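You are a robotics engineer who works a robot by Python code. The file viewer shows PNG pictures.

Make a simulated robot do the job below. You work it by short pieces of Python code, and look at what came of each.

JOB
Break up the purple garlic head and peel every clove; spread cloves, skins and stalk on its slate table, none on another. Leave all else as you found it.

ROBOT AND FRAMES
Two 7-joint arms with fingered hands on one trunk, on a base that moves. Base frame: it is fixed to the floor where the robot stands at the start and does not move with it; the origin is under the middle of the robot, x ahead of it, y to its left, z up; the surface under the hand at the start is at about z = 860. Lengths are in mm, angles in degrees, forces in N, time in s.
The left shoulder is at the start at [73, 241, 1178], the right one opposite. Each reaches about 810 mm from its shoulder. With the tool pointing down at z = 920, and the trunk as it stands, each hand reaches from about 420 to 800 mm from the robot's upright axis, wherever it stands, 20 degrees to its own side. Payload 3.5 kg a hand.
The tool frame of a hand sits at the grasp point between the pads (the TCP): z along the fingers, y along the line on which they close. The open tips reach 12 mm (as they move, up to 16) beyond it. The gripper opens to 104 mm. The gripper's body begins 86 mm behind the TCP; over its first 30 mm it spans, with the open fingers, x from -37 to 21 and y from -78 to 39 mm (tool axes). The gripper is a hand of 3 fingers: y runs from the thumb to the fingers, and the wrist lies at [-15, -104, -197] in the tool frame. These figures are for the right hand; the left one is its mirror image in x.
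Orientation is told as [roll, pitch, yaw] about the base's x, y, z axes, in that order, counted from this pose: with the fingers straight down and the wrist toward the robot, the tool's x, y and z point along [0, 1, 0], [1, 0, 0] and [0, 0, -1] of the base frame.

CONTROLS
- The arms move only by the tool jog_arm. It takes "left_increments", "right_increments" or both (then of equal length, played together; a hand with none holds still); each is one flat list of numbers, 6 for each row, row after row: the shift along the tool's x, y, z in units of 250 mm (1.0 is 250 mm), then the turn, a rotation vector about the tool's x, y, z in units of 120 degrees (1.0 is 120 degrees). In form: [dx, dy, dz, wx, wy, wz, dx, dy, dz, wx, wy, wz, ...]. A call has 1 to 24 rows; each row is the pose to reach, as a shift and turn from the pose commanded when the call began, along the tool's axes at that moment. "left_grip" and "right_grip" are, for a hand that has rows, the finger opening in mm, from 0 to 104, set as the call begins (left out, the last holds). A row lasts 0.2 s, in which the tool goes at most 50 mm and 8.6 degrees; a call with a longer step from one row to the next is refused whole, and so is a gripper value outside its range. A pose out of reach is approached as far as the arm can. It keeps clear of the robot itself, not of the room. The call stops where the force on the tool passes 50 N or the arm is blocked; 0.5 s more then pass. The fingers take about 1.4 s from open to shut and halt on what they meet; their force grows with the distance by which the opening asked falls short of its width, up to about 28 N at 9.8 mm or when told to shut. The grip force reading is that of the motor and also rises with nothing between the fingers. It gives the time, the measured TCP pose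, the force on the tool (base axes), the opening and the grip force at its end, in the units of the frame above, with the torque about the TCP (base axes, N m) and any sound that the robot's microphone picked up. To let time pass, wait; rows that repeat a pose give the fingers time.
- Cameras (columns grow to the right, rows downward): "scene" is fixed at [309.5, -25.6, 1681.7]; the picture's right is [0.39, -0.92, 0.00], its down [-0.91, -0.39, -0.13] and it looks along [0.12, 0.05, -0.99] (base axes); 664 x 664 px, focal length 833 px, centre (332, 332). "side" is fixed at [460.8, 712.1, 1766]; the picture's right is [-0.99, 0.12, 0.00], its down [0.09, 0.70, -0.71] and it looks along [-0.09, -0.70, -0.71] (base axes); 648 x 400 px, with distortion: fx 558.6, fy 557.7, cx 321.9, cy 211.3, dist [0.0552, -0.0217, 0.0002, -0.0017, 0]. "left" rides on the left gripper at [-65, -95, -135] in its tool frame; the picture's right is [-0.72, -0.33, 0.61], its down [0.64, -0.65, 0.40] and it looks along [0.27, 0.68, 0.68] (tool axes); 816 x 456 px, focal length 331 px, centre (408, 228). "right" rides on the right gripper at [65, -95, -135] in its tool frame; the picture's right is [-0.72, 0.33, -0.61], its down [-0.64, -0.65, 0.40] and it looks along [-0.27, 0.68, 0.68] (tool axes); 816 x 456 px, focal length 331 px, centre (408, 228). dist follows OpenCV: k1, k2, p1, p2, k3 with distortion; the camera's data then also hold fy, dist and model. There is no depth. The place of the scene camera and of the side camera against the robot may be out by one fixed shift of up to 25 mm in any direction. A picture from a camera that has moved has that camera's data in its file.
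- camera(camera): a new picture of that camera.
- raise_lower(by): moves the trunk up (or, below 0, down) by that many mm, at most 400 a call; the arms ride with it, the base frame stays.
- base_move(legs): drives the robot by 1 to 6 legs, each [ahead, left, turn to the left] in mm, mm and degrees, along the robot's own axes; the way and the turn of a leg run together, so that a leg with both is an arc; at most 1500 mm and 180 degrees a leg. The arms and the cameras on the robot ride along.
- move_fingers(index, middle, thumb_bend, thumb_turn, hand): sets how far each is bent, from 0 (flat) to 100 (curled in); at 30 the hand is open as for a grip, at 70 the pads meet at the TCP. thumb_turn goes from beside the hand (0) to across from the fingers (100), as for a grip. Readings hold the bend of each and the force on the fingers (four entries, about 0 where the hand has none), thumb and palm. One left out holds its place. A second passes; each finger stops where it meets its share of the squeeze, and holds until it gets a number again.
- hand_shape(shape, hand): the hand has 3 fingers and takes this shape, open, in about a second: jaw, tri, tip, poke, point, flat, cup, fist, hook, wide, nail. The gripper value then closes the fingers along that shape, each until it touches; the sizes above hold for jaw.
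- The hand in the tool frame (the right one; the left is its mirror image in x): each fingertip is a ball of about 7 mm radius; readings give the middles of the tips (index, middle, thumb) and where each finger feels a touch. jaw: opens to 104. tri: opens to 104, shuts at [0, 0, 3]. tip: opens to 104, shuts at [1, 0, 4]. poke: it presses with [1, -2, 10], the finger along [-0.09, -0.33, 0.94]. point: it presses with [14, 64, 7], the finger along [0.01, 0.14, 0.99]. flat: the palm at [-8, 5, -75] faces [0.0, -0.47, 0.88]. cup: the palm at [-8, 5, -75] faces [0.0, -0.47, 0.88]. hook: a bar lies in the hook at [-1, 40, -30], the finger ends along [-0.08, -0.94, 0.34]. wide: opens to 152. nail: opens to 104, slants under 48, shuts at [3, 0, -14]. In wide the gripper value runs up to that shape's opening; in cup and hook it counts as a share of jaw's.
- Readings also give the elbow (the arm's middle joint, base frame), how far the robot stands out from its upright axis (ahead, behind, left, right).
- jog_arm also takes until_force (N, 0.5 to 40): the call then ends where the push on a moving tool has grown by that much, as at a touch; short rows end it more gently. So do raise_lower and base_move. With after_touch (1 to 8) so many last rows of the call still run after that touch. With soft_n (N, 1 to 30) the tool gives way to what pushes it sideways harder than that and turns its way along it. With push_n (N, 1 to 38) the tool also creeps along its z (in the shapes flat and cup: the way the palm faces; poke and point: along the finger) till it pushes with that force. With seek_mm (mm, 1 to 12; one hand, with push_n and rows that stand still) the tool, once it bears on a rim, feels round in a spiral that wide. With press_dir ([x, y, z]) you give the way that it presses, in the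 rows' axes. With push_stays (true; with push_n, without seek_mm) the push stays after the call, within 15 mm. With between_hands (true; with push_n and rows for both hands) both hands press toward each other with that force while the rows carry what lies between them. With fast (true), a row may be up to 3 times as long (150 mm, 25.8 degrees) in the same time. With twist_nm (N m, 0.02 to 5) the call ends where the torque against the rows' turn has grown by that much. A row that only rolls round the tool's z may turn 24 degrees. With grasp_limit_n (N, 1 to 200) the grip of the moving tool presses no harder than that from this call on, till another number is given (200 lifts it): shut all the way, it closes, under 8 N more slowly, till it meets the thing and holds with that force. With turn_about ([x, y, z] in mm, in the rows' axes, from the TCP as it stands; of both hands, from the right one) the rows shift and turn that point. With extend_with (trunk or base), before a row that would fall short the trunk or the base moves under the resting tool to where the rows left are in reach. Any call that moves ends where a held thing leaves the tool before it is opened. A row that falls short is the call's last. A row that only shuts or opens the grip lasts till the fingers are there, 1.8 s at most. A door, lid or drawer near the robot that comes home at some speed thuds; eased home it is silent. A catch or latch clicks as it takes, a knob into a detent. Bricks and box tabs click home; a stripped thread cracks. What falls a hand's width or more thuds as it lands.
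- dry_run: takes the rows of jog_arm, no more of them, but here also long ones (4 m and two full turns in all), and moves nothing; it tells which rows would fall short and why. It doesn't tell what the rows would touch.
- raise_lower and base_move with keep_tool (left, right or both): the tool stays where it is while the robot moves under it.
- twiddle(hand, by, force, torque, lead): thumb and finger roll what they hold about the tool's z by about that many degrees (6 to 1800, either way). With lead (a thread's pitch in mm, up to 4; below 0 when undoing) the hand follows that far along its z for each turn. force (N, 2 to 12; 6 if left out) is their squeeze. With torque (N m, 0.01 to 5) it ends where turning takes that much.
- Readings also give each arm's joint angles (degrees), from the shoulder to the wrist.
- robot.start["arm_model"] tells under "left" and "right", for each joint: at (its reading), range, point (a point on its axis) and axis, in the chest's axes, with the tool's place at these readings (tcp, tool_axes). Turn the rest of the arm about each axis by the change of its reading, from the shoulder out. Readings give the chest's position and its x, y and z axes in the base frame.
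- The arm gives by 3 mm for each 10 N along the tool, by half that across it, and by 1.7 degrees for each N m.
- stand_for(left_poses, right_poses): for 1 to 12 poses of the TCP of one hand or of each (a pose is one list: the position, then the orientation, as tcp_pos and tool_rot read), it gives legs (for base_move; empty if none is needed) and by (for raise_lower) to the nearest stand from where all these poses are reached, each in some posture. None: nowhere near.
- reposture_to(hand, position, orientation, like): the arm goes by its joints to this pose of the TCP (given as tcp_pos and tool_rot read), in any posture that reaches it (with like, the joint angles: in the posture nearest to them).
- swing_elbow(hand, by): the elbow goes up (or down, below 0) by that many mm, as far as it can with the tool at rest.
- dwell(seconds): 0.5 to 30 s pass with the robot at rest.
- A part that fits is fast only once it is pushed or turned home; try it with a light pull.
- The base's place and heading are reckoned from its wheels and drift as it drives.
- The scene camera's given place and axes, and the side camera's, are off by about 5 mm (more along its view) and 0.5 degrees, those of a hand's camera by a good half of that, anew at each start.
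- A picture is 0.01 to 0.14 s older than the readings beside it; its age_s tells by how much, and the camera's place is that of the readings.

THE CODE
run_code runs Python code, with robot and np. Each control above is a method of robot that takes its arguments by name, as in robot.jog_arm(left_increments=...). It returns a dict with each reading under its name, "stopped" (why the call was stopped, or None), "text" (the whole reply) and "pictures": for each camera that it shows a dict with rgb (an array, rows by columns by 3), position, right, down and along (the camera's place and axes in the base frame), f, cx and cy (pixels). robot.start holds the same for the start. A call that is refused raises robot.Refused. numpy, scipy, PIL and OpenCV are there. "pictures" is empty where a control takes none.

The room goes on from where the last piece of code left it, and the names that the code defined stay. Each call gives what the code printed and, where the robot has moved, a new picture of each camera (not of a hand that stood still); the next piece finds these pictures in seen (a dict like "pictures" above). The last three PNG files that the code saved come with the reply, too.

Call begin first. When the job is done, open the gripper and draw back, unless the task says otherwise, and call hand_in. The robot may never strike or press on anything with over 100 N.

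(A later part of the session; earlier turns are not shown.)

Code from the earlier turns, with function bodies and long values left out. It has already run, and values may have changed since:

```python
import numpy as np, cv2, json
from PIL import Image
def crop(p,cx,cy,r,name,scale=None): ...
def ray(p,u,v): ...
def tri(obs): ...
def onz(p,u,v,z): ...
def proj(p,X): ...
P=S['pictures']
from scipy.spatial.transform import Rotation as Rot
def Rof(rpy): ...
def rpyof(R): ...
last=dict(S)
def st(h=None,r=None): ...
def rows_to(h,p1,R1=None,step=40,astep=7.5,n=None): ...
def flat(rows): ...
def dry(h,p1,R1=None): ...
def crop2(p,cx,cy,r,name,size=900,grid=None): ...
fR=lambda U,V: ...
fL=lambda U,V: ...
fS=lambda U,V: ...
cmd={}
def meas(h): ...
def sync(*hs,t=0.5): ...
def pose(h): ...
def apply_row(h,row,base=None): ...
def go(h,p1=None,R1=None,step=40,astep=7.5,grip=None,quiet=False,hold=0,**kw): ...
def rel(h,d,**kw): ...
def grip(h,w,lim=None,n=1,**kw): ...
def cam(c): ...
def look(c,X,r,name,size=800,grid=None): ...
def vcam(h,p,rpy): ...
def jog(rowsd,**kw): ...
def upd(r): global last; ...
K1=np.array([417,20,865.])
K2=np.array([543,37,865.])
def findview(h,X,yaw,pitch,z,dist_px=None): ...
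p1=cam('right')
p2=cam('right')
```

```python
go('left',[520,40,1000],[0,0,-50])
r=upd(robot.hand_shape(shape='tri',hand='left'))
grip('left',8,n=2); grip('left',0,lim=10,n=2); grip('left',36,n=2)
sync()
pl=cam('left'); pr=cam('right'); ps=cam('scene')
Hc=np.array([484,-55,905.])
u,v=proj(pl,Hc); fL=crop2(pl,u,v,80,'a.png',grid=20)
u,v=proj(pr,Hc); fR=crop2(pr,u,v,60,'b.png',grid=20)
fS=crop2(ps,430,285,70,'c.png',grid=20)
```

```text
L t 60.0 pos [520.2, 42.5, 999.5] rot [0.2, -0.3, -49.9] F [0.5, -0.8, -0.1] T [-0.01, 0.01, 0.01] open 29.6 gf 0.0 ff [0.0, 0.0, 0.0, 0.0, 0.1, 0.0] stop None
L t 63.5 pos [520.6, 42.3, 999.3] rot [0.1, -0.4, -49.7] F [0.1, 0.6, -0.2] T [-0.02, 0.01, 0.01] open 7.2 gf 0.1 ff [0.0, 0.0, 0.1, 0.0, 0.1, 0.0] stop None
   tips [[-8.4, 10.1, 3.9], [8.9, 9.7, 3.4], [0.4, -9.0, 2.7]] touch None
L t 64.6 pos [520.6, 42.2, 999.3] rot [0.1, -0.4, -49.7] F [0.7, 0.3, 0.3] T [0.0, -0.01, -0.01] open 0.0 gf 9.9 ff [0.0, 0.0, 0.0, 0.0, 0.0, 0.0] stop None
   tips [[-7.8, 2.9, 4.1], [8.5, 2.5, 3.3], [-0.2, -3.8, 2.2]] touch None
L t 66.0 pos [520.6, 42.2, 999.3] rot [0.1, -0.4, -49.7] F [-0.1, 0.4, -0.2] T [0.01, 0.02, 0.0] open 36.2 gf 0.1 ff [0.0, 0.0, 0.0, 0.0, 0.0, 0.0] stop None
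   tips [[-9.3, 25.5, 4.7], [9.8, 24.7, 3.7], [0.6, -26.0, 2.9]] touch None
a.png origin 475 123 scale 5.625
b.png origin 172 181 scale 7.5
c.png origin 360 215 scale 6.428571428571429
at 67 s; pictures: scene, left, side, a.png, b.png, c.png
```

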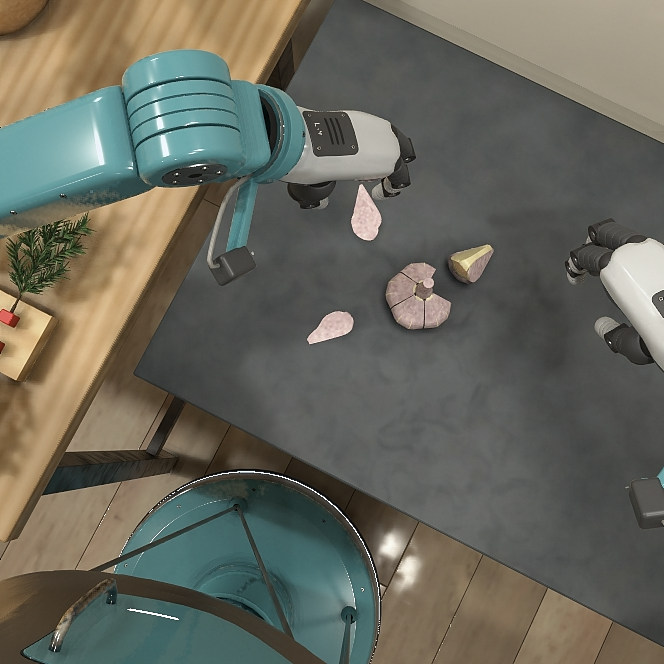

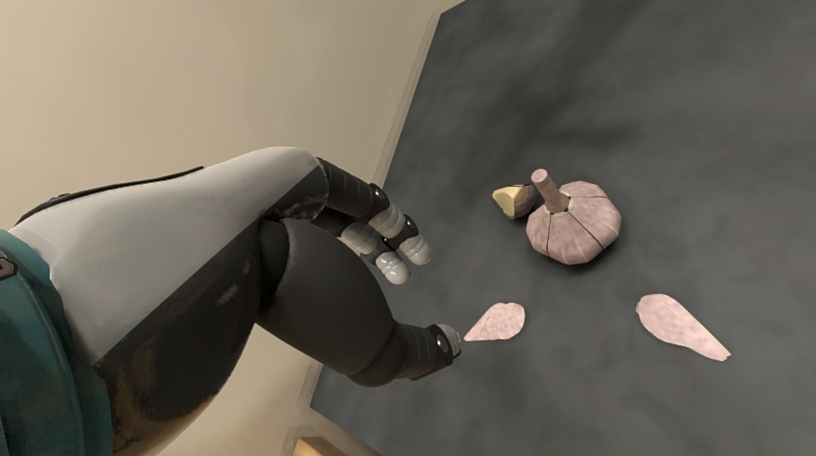

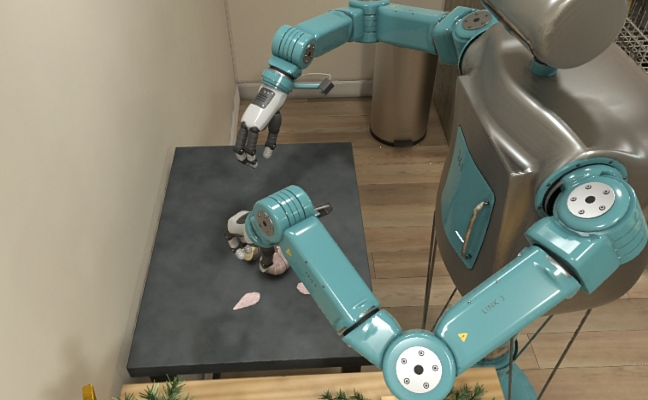

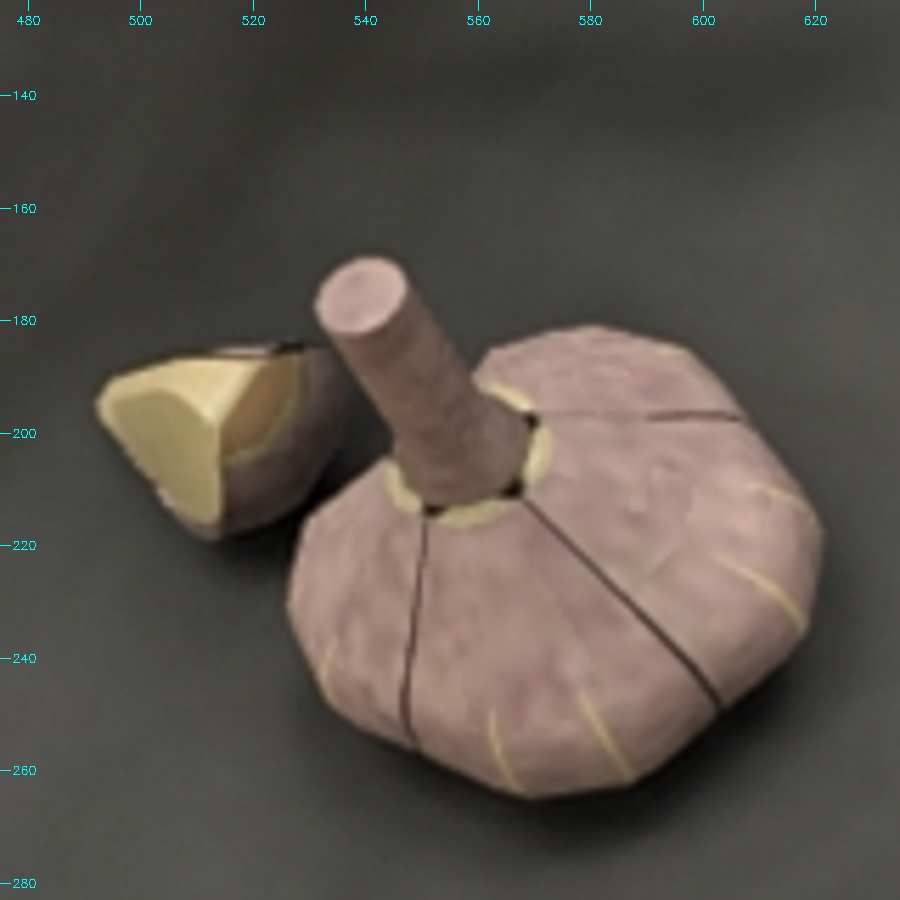

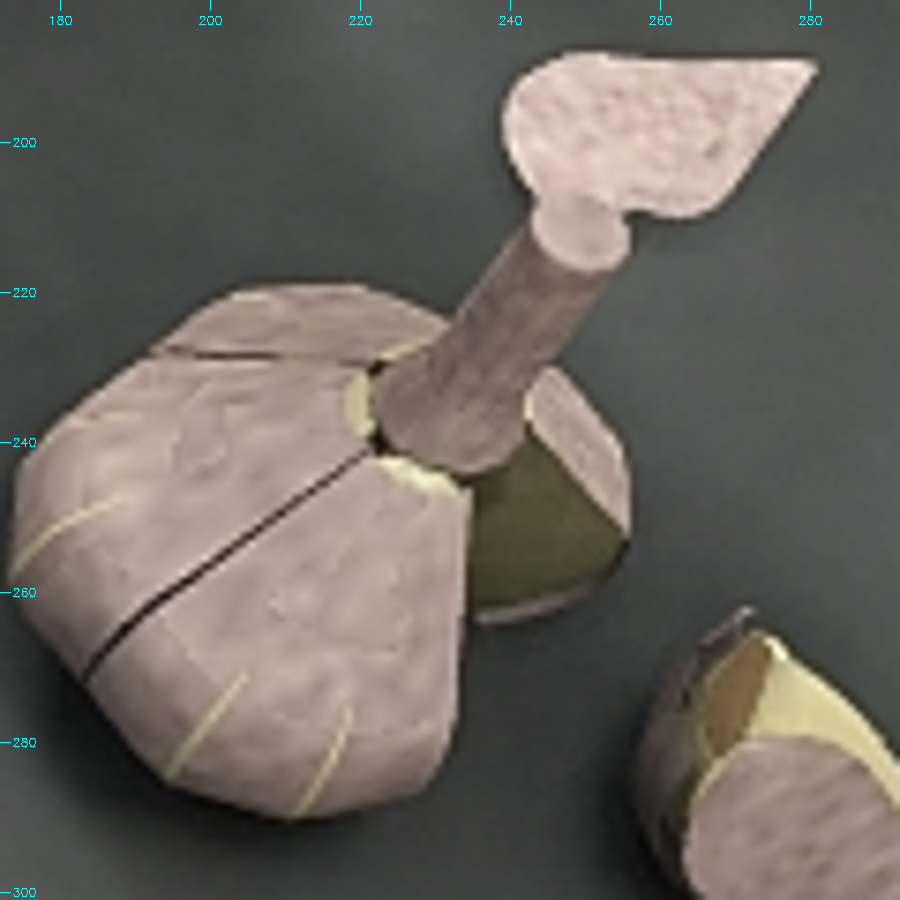

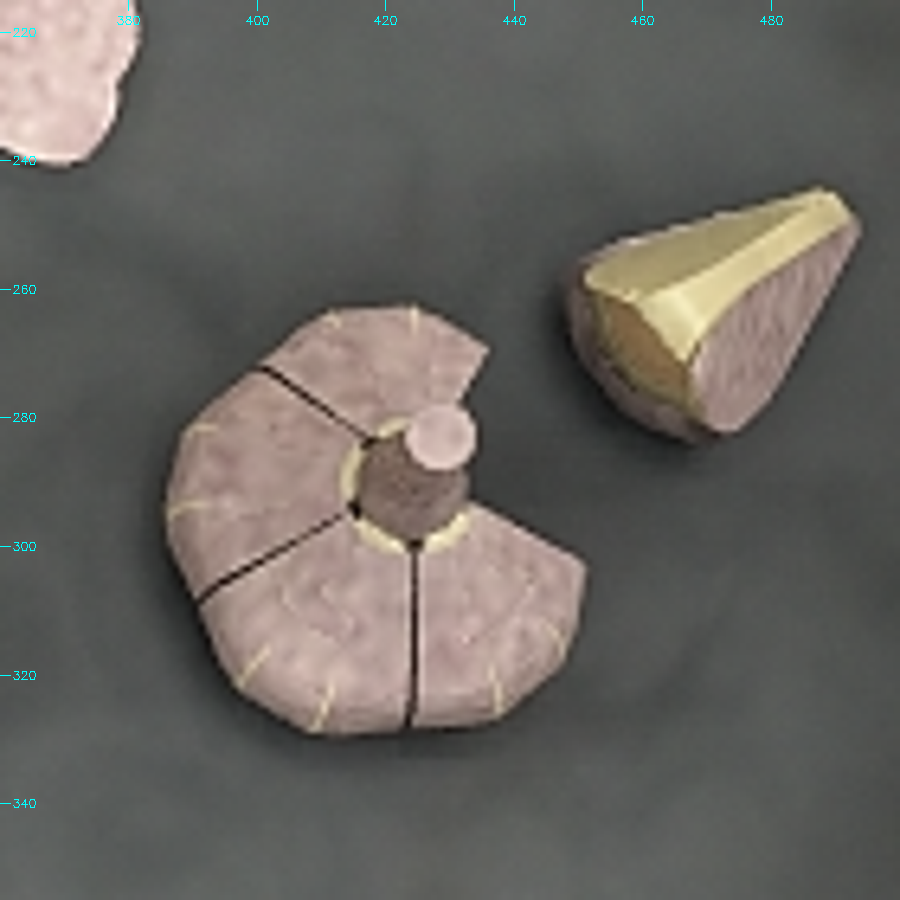

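```python
top=tri([fL(362,295),fR(582,230)]); print('top',top)
print('j',tri([fL(532,420),fR(380,445)]),tri([fL(512,490),fR(376,368)]))
t2=tri([(pl,464,340),fR(816,65)]); print('K2 tip',t2)
t1=tri([(pl,728,357),(pr,90,176)]); print('K1 tip',t1)
ct=tri([fL(97,403),(pr,302,299)]); print('clove tip',ct)
for X,(u,v) in [(top[0],fS(440,437)[1:]),(t2[0],(362,184.5)),(t1[0],(308,342)),([491.8,15.9,952.4],(364,243.1))]:
    print(np.array(X)-onz(ps,u,v,X[2]))
```

```text
top (array([481.5, -52.5, 949.2]), [1.1, 1.1])
j (array([474. , -56.5, 908.8]), [0.9, 0.9]) (array([475.4, -46.4, 909. ]), [0.5, 0.5])
K2 tip (array([573.1,  49. , 857.6]), [1.6, 1.6])
K1 tip (array([397.1,  33.2, 859.2]), [0.1, 0.1])
clove tip (array([ 564.6, -100. ,  859. ]), [0.8, 0.8])
[ 6.09849596 -3.18385948  0.        ]
[8.3153457  0.28476373 0.        ]
[ 3.28699672 -2.62894341  0.        ]
[ 5.84429972 -1.74299221  0.        ]
at 67 s; pictures: none, as the robot has not moved
```

```python
SC_OFF=np.array([5.5,-2,0])
def fixs(p):
    q=dict(p); q['position']=np.array(p['position'])+SC_OFF; return q
go('left',[482,-52,990],[0,0,-50],step=25)
sync('left')
go('left',[482,-52,929],[0,0,-50],step=12,hold=2)
r=grip('left',0,lim=10,n=4)
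f3=look('right',[482,-52,910],60,'c.png')
f2=look('left',[482,-52,910],100,'b.png')
```

```text
L t 68.0 pos [481.7, -51.5, 990.2] rot [0.4, 0.3, -50.2] F [0.5, 0.2, 0.4] T [-0.02, 0.0, 0.05] open 36.2 gf 0.0 ff [0.0, 0.0, 0.1, 0.0, 0.0, 0.1] stop None
L t 70.2 pos [481.2, -51.1, 928.8] rot [-0.5, -0.1, -50.1] F [0.1, -0.1, 0.2] T [-0.02, 0.0, 0.02] open 36.2 gf 0.1 ff [0.1, 0.1, 0.0, 0.1, 0.1, 0.1] stop None
L t 72.6 pos [481.3, -51.3, 929.0] rot [-0.5, -0.1, -50.1] F [0.4, -0.3, 0.4] T [-0.01, 0.0, -0.02] open 3.4 gf 7.0 ff [2.6, 5.9, 0.0, 0.1, 5.7, 0.1] stop None
   tips [[-7.8, 3.1, 3.1], [9.3, 8.6, 4.6], [-0.8, -10.4, 2.7]] touch [[-3.1, 1.1, 3.3], [5.4, 4.9, 7.3], [1.0, -5.3, 2.0]]
c.png origin 171 175 scale 6.666666666666667
b.png origin 336 200 scale 4.0
at 73 s; pictures: scene, left, side, c.png, b.png
```

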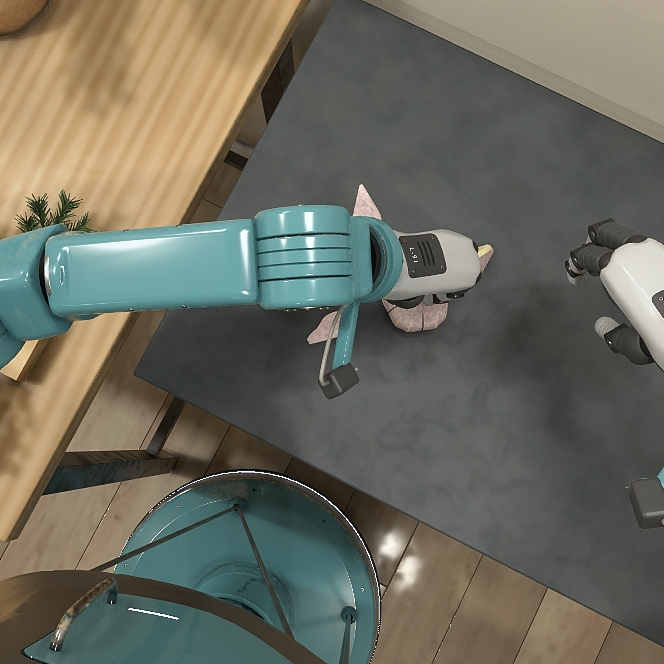

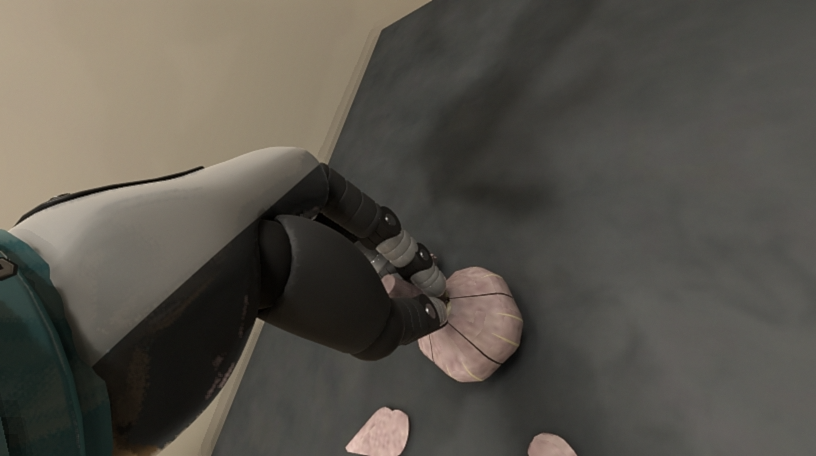

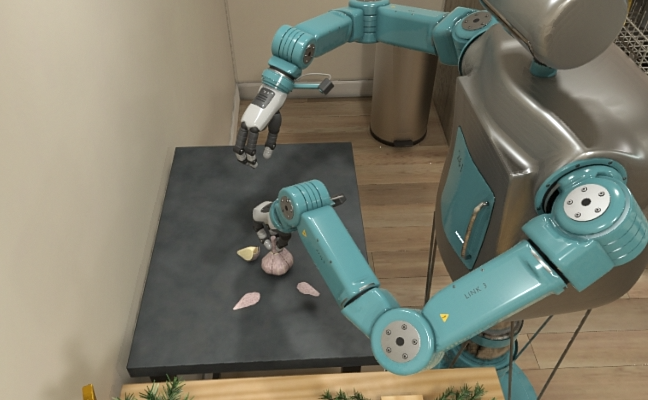

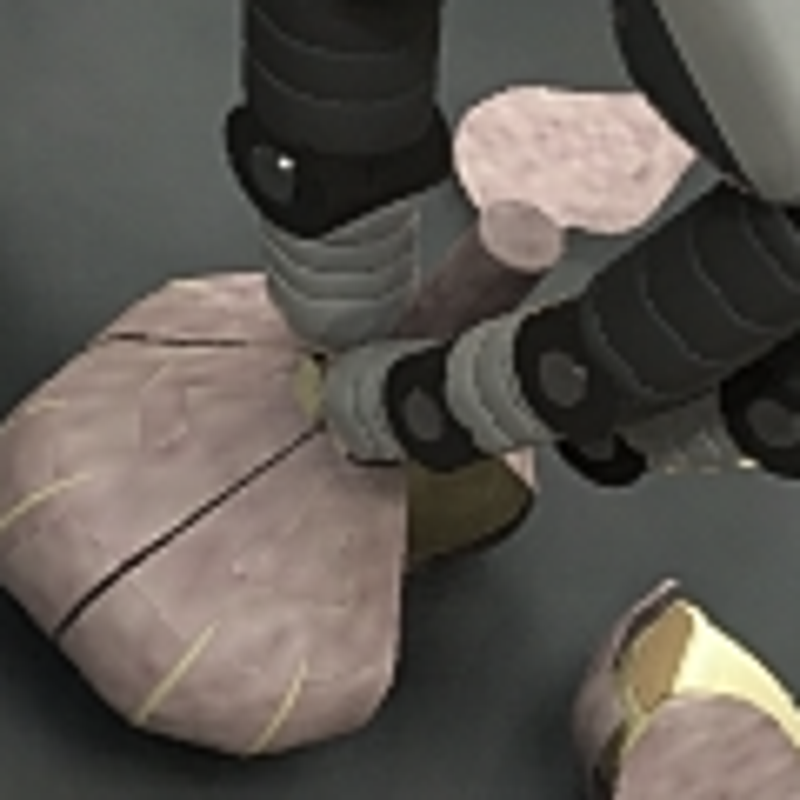

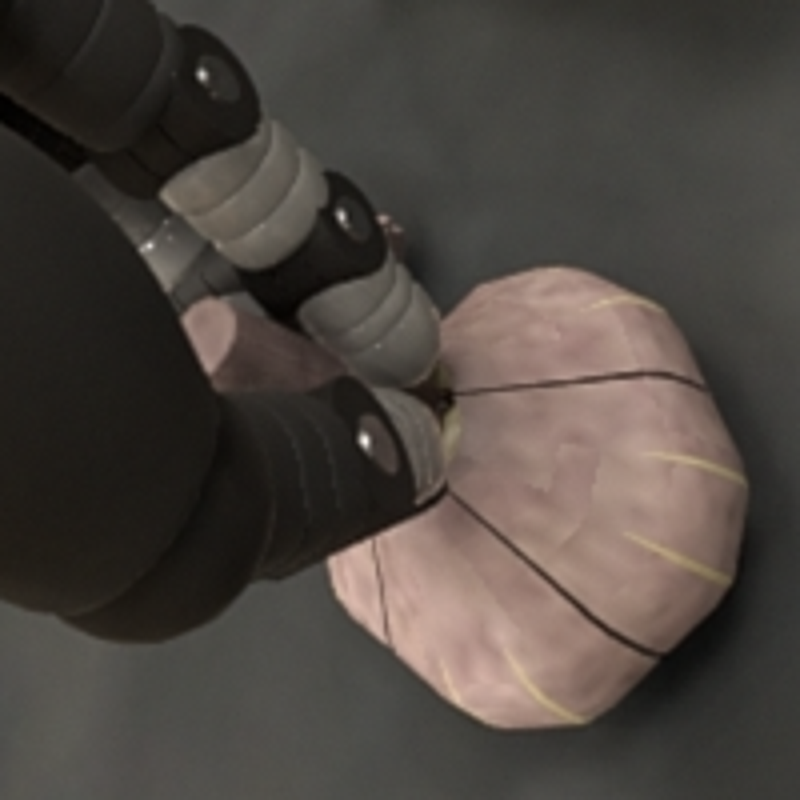

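```python
rel('left',[0,0,45],step=8)
go('left',[600,-25,974],None,step=15)
go('right',[540,-180,960],[0,-15,40])
go('left',[600,-25,942],None,step=8)
sync()
f3=look('right',[600,-25,905],70,'a.png')
for i in range(8):
    r=go('left',cmd['left'][0]+[0,0,-2],None,step=1,hold=1)
    if 'heard' in r or r['left_wrist_force'][2]>14: break
f3=look('right',[600,-25,905],70,'b.png')
```

```text
L t 74.3 pos [481.9, -52.9, 973.4] rot [-0.5, -0.1, -50.1] F [-0.2, 0.7, -0.4] T [0.01, -0.02, -0.01] open 2.6 gf 7.1 ff [1.7, 5.2, 0.0, 0.0, 5.2, 0.1] stop None
L t 76.4 pos [600.3, -25.9, 970.9] rot [-0.6, 0.0, -50.2] F [0.5, 0.2, -0.7] T [0.01, 0.01, 0.03] open 2.3 gf 6.5 ff [1.1, 5.2, 0.1, 0.1, 5.3, 0.0] stop None
R t 77.5 pos [542.0, -181.2, 960.0] rot [0.1, -14.8, 40.0] F [0.6, 0.5, -0.8] T [0.03, 0.0, -0.01] open 28.1 gf 0.0 ff [0.1, 0.0, 0.1, 0.1, 0.0, 0.1] stop None
L t 78.8 pos [600.6, -25.3, 940.3] rot [-0.5, 0.0, -50.2] F [-0.2, 0.2, 0.1] T [0.04, 0.02, 0.04] open 3.0 gf 8.0 ff [1.2, 7.3, 0.1, 0.0, 7.3, 0.0] stop None
a.png origin 253 87 scale 5.714285714285714
L t 80.0 pos [599.9, -25.9, 939.2] rot [-0.5, -0.1, -50.2] F [0.5, 0.4, -1.2] T [0.0, 0.05, 0.01] open 3.0 gf 9.0 ff [1.4, 7.9, 0.0, 0.0, 7.7, 0.0] stop None
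L t 80.7 pos [598.5, -26.2, 938.0] rot [-0.5, -0.1, -50.1] F [0.2, -0.6, -0.4] T [0.01, 0.01, 0.0] open 3.0 gf 8.3 ff [1.4, 7.8, 0.0, 0.0, 7.7, 0.0] stop None
L t 81.4 pos [600.0, -25.5, 936.4] rot [-0.5, -0.1, -50.1] F [0.0, -0.2, -0.6] T [-0.03, 0.01, -0.01] open 3.0 gf 7.7 ff [1.4, 7.9, 0.1, 0.1, 7.6, 0.0] stop None
L t 82.1 pos [599.8, -25.1, 931.3] rot [-0.5, -0.1, -50.1] F [0.0, -1.0, -1.2] T [0.0, -0.02, 0.0] open 3.0 gf 8.2 ff [1.4, 7.8, 0.1, 0.0, 7.6, 0.0] stop None
L t 83.1 pos [600.2, -26.8, 929.8] rot [-0.5, 0.0, -50.1] F [0.3, 0.4, -0.3] T [0.03, -0.03, 0.0] open 3.0 gf 7.9 ff [1.4, 7.9, 0.0, 0.0, 7.8, 0.1] stop None
L t 83.9 pos [600.5, -25.5, 929.3] rot [-0.5, -0.1, -50.1] F [1.1, 0.1, -0.9] T [-0.02, 0.0, -0.03] open 2.5 gf 6.5 ff [1.3, 5.7, 0.0, 0.0, 6.1, 0.0] stop None
L t 84.8 pos [600.8, -25.6, 928.8] rot [-0.5, -0.1, -50.1] F [0.5, -0.3, 2.0] T [-0.03, -0.03, 0.01] open 2.5 gf 7.2 ff [1.1, 6.5, 0.1, 0.1, 6.5, 0.0] stop None
L t 85.7 pos [600.3, -25.8, 927.4] rot [-0.2, -0.4, -50.3] F [-0.2, -0.5, 5.3] T [0.0, -0.05, -0.01] open 3.6 gf 9.8 ff [2.7, 10.2, 0.0, 0.0, 10.1, 0.1] stop None
b.png origin 253 88 scale 5.714285714285714
at 86 s; pictures: scene, right, left, side, a.png, b.png
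```

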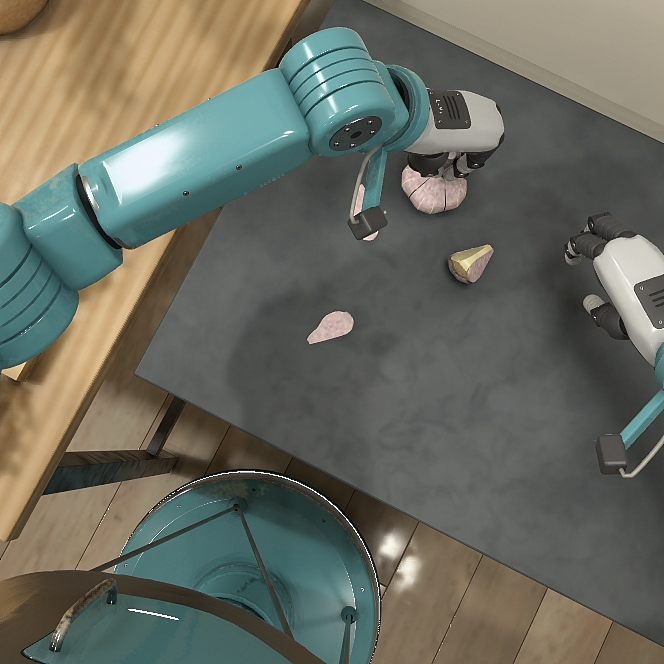

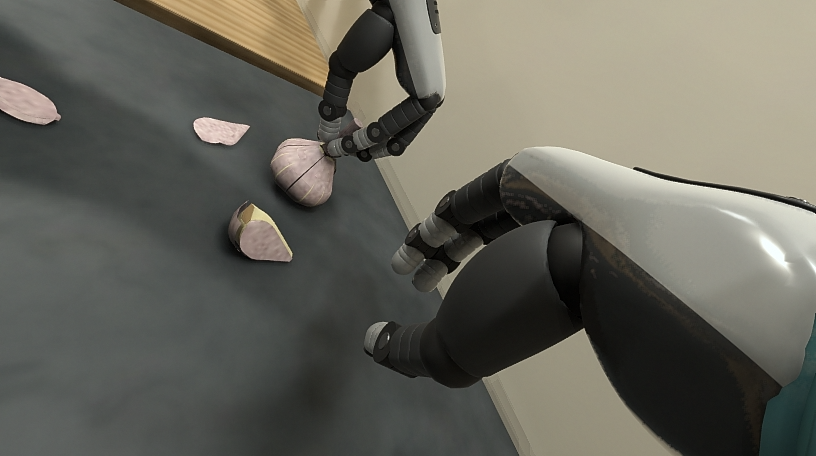

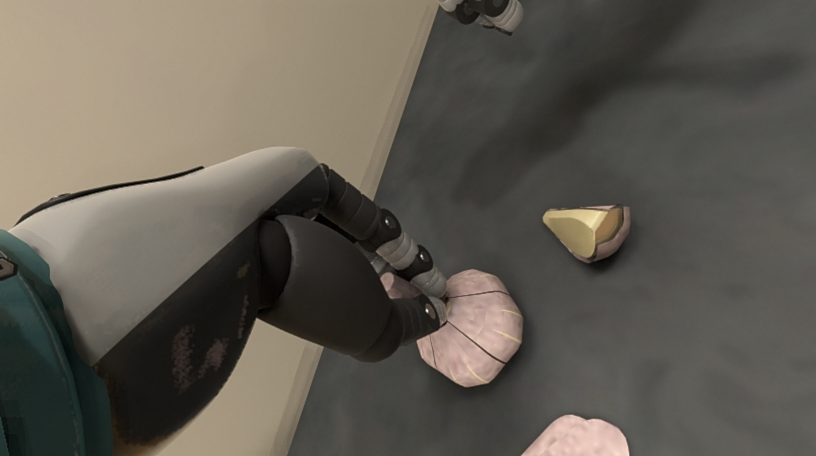

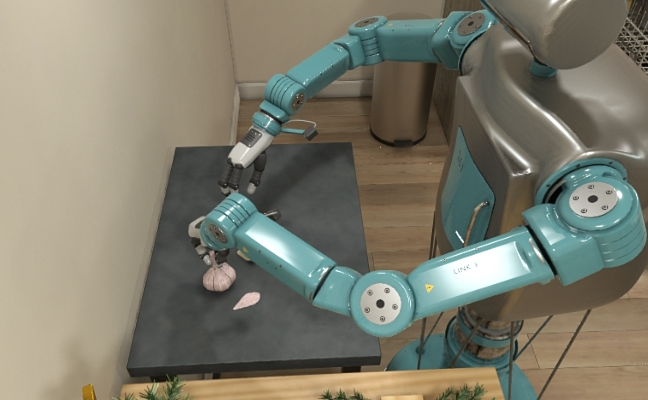

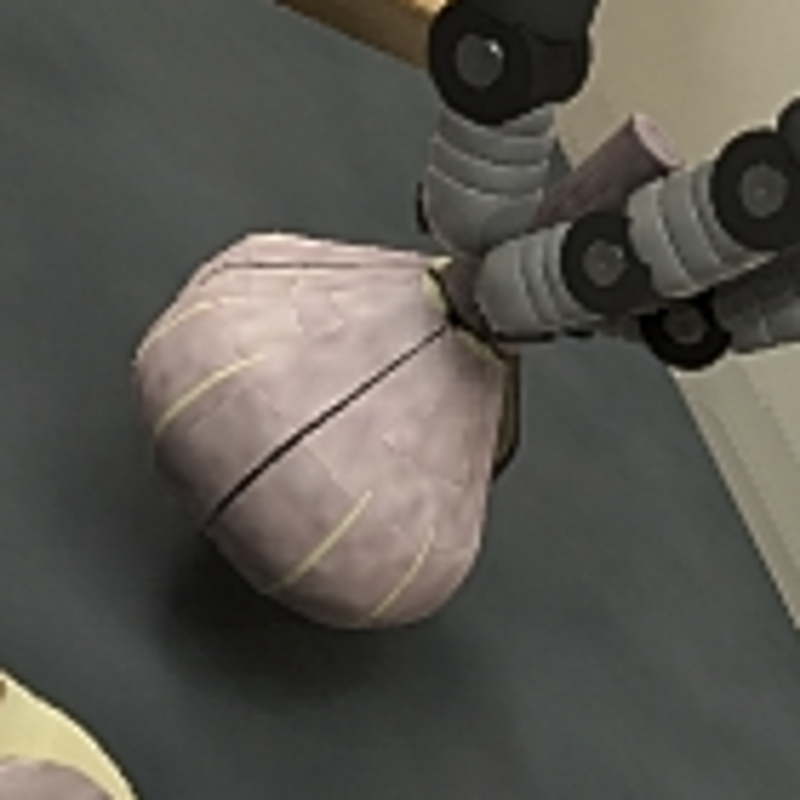

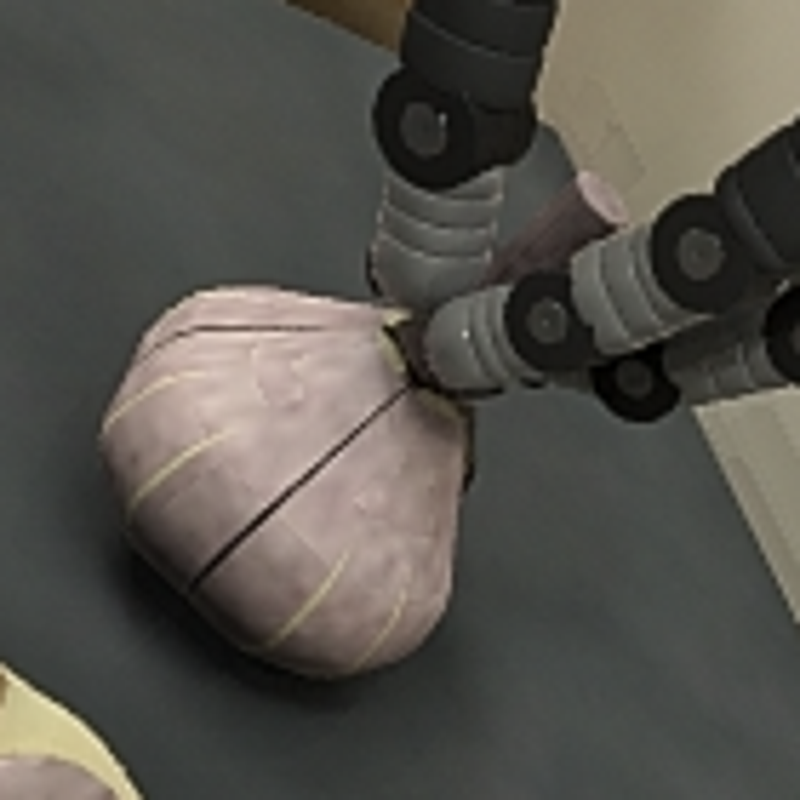

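```python
for i in range(6):
    r=go('left',cmd['left'][0]+[0,0,-1.5],None,step=1,hold=1)
    if 'heard' in r or r['left_wrist_force'][2]>16: break
f3=look('right',[600,-25,905],70,'b.png')
```

```text
L t 86.4 pos [600.6, -26.2, 927.4] rot [-0.3, -0.4, -50.1] F [0.5, 0.8, 7.0] T [0.01, -0.08, 0.0] open 3.7 gf 10.5 ff [2.7, 10.4, 0.1, 0.0, 10.0, 0.0] stop None
L t 87.1 pos [600.4, -25.9, 927.3] rot [-0.2, -0.5, -50.1] F [0.2, 0.5, 8.4] T [-0.01, -0.07, -0.03] open 3.6 gf 10.0 ff [2.4, 11.3, 0.0, 0.0, 10.6, 0.0] stop None
L t 87.8 pos [599.9, -26.8, 927.2] rot [-0.2, -0.6, -50.3] F [0.8, 0.5, 11.4] T [-0.04, -0.09, -0.01] open 4.0 gf 10.1 ff [1.5, 10.9, 0.1, 0.1, 11.2, 0.0] stop None
L t 88.5 pos [600.1, -26.7, 926.8] rot [-0.2, -0.6, -50.3] F [-0.2, 1.1, 11.9] T [0.03, -0.03, -0.03] open 4.0 gf 9.9 ff [1.8, 11.1, 0.0, 0.0, 11.9, 0.0] stop None
L t 89.4 pos [601.5, -27.6, 926.6] rot [-0.1, -0.7, -50.3] F [-0.9, 0.8, 13.9] T [0.0, -0.06, 0.0] open 4.1 gf 10.2 ff [2.1, 11.7, 0.1, 0.0, 12.6, 0.0] stop None
L t 90.1 pos [601.6, -27.4, 926.3] rot [-0.1, -0.7, -50.3] F [-0.8, 0.8, 15.3] T [0.01, -0.06, 0.0] open 4.1 gf 9.7 ff [2.5, 12.3, 0.1, 0.1, 13.8, 0.0] stop None
b.png origin 254 87 scale 5.714285714285714
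at 90 s; pictures: scene, side, b.png
```

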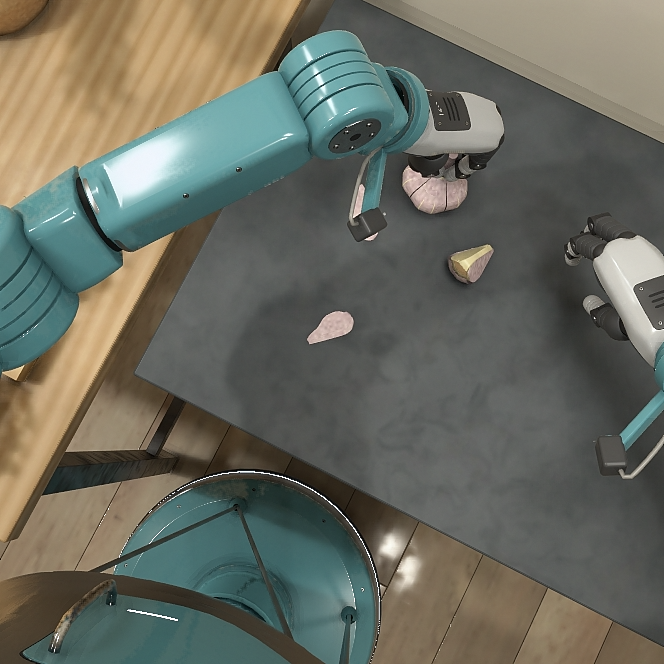

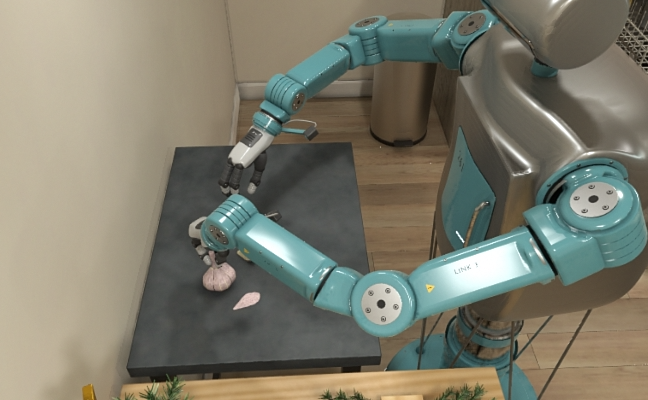

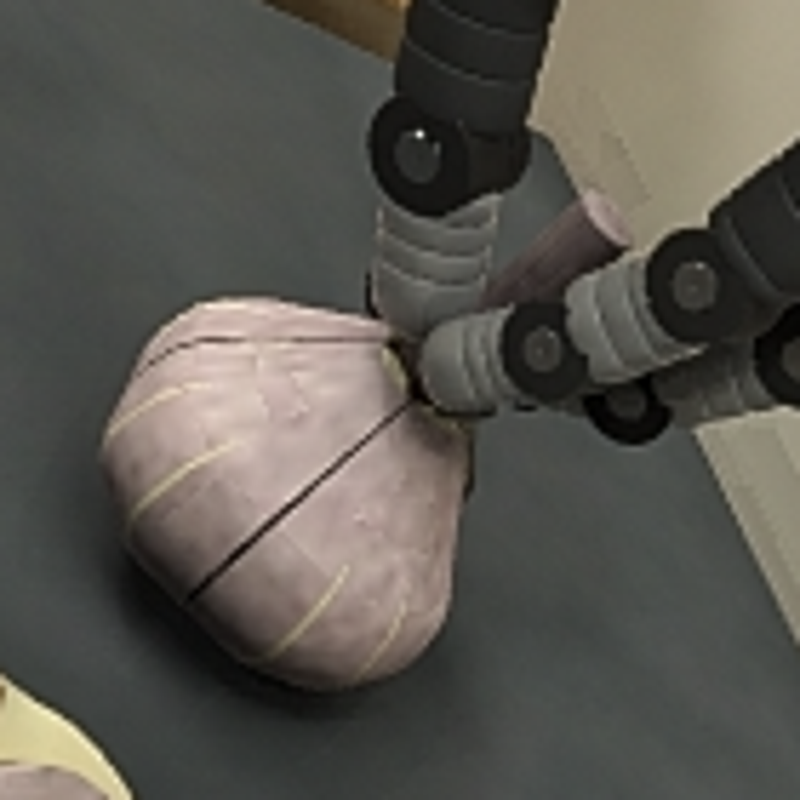

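```python
d=np.array([np.cos(np.radians(35)),np.sin(np.radians(35)),0])
for i in range(5):
    R=Rot.from_rotvec(np.cross([0,0,1],d)*2.5,degrees=True).as_matrix()@cmd['left'][1]
    r=go('left',cmd['left'][0]+d*3,R,step=2,hold=1)
    if 'heard' in r or r['left_wrist_force'][2]>22: break
f3=look('right',[605,-25,905],70,'b.png')
```

```text
L t 90.9 pos [603.4, -27.6, 925.8] rot [-2.5, -0.8, -50.4] F [0.2, 0.5, 15.6] T [0.05, -0.07, 0.02] open 4.1 gf 9.9 ff [3.2, 12.7, 0.0, 0.1, 14.1, 0.0] stop None
L t 91.9 pos [606.0, -24.3, 925.2] rot [-5.2, -0.2, -50.0] F [-0.9, 0.4, 15.7] T [0.02, -0.03, -0.03] open 4.2 gf 9.9 ff [3.9, 11.8, 0.0, 0.0, 14.3, 0.0] stop None
L t 92.7 pos [608.3, -23.7, 924.8] rot [-7.4, -0.1, -50.2] F [-0.4, 0.5, 16.0] T [0.03, -0.04, 0.02] open 4.3 gf 10.0 ff [4.2, 12.0, 0.0, 0.0, 14.5, 0.1] stop None
   NOTE 93.4 ['heard: pop, pop']
L t 93.4 pos [611.8, -20.3, 926.4] rot [-10.2, 0.0, -50.3] F [0.5, 0.1, 15.9] T [-0.04, -0.01, -0.03] open 4.3 gf 10.3 ff [4.2, 11.8, 0.0, 0.0, 13.8, 0.0] stop None
b.png origin 258 88 scale 5.714285714285714
at 93 s; pictures: scene, left, side, b.png
```

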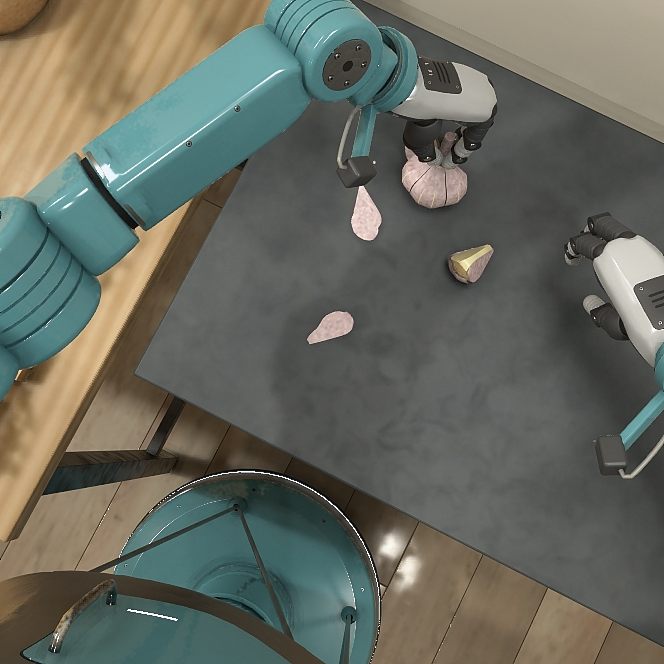

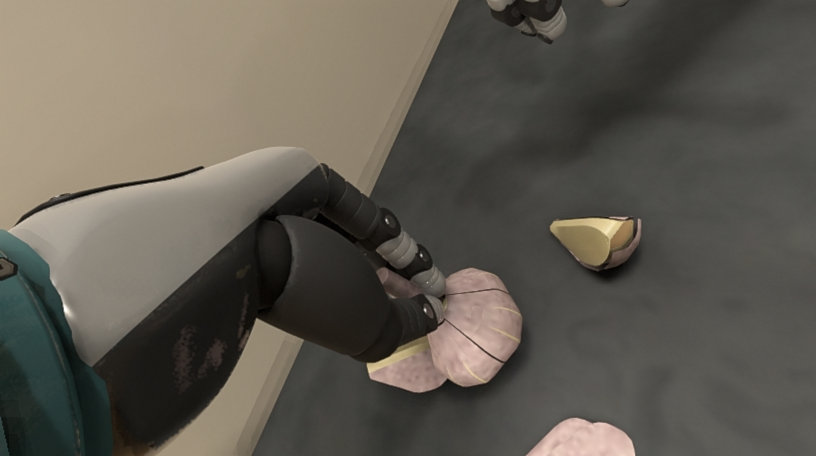

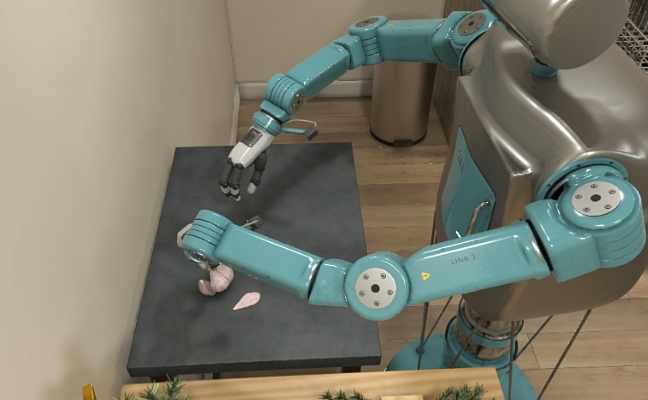

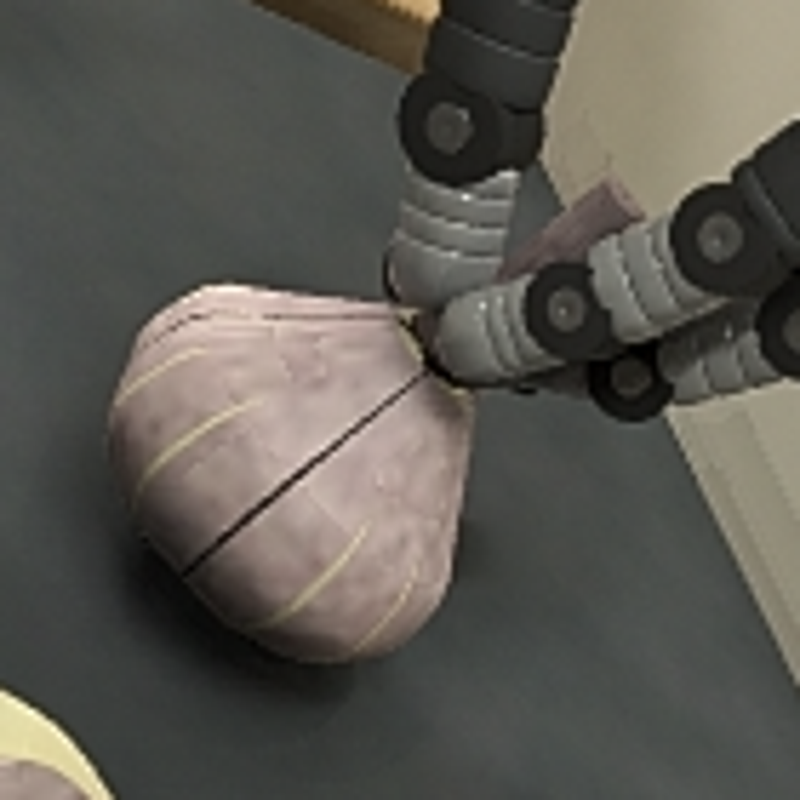

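```python
go('left',cmd['left'][0]+[0,0,12],None,step=3)
go('left',cmd['left'][0]+[-8,-5,15],None,step=5)
go('left',[560,-20,975],[0,0,-50],step=12,astep=3)
go('left',[470,-60,965],[0,0,-50],step=15)
go('right',[500,-210,960],[0,-15,40])
sync()
f3=look('right',[470,-60,930],70,'b.png')
f3=look('left',[470,-60,930],90,'a.png')
```

```text
L t 94.7 pos [610.4, -18.8, 928.6] rot [-10.3, 0.7, -50.3] F [-0.2, 1.2, 0.1] T [0.05, 0.01, -0.02] open 3.9 gf 9.8 ff [2.6, 9.5, 0.0, 0.0, 8.5, 0.1] stop None
L t 96.0 pos [601.9, -23.7, 943.2] rot [-10.3, 0.7, -50.3] F [-0.3, 0.2, 0.4] T [0.06, -0.01, 0.0] open 2.7 gf 9.9 ff [3.2, 11.4, 0.0, 0.0, 9.4, 0.0] stop None
L t 97.5 pos [559.3, -22.5, 975.3] rot [0.1, 0.1, -50.0] F [0.1, 0.3, -0.4] T [-0.03, -0.01, -0.04] open 2.1 gf 6.8 ff [3.5, 7.9, 0.0, 0.0, 5.8, 0.1] stop None
L t 99.5 pos [469.1, -61.3, 964.2] rot [0.1, 0.1, -50.2] F [-1.3, -0.2, -0.3] T [-0.02, 0.02, 0.02] open 1.6 gf 7.2 ff [3.3, 8.0, 0.0, 0.1, 6.2, 0.0] stop None
R t 100.4 pos [497.7, -210.0, 958.4] rot [-0.1, -15.0, 40.1] F [-0.2, -1.0, 0.5] T [-0.01, 0.02, 0.01] open 28.1 gf 0.1 ff [0.0, 0.1, 0.1, 0.0, 0.0, 0.0] stop None
b.png origin 172 42 scale 5.714285714285714
a.png origin 358 217 scale 4.444444444444445
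at 101 s; pictures: scene, right, left, side, b.png, a.png
```

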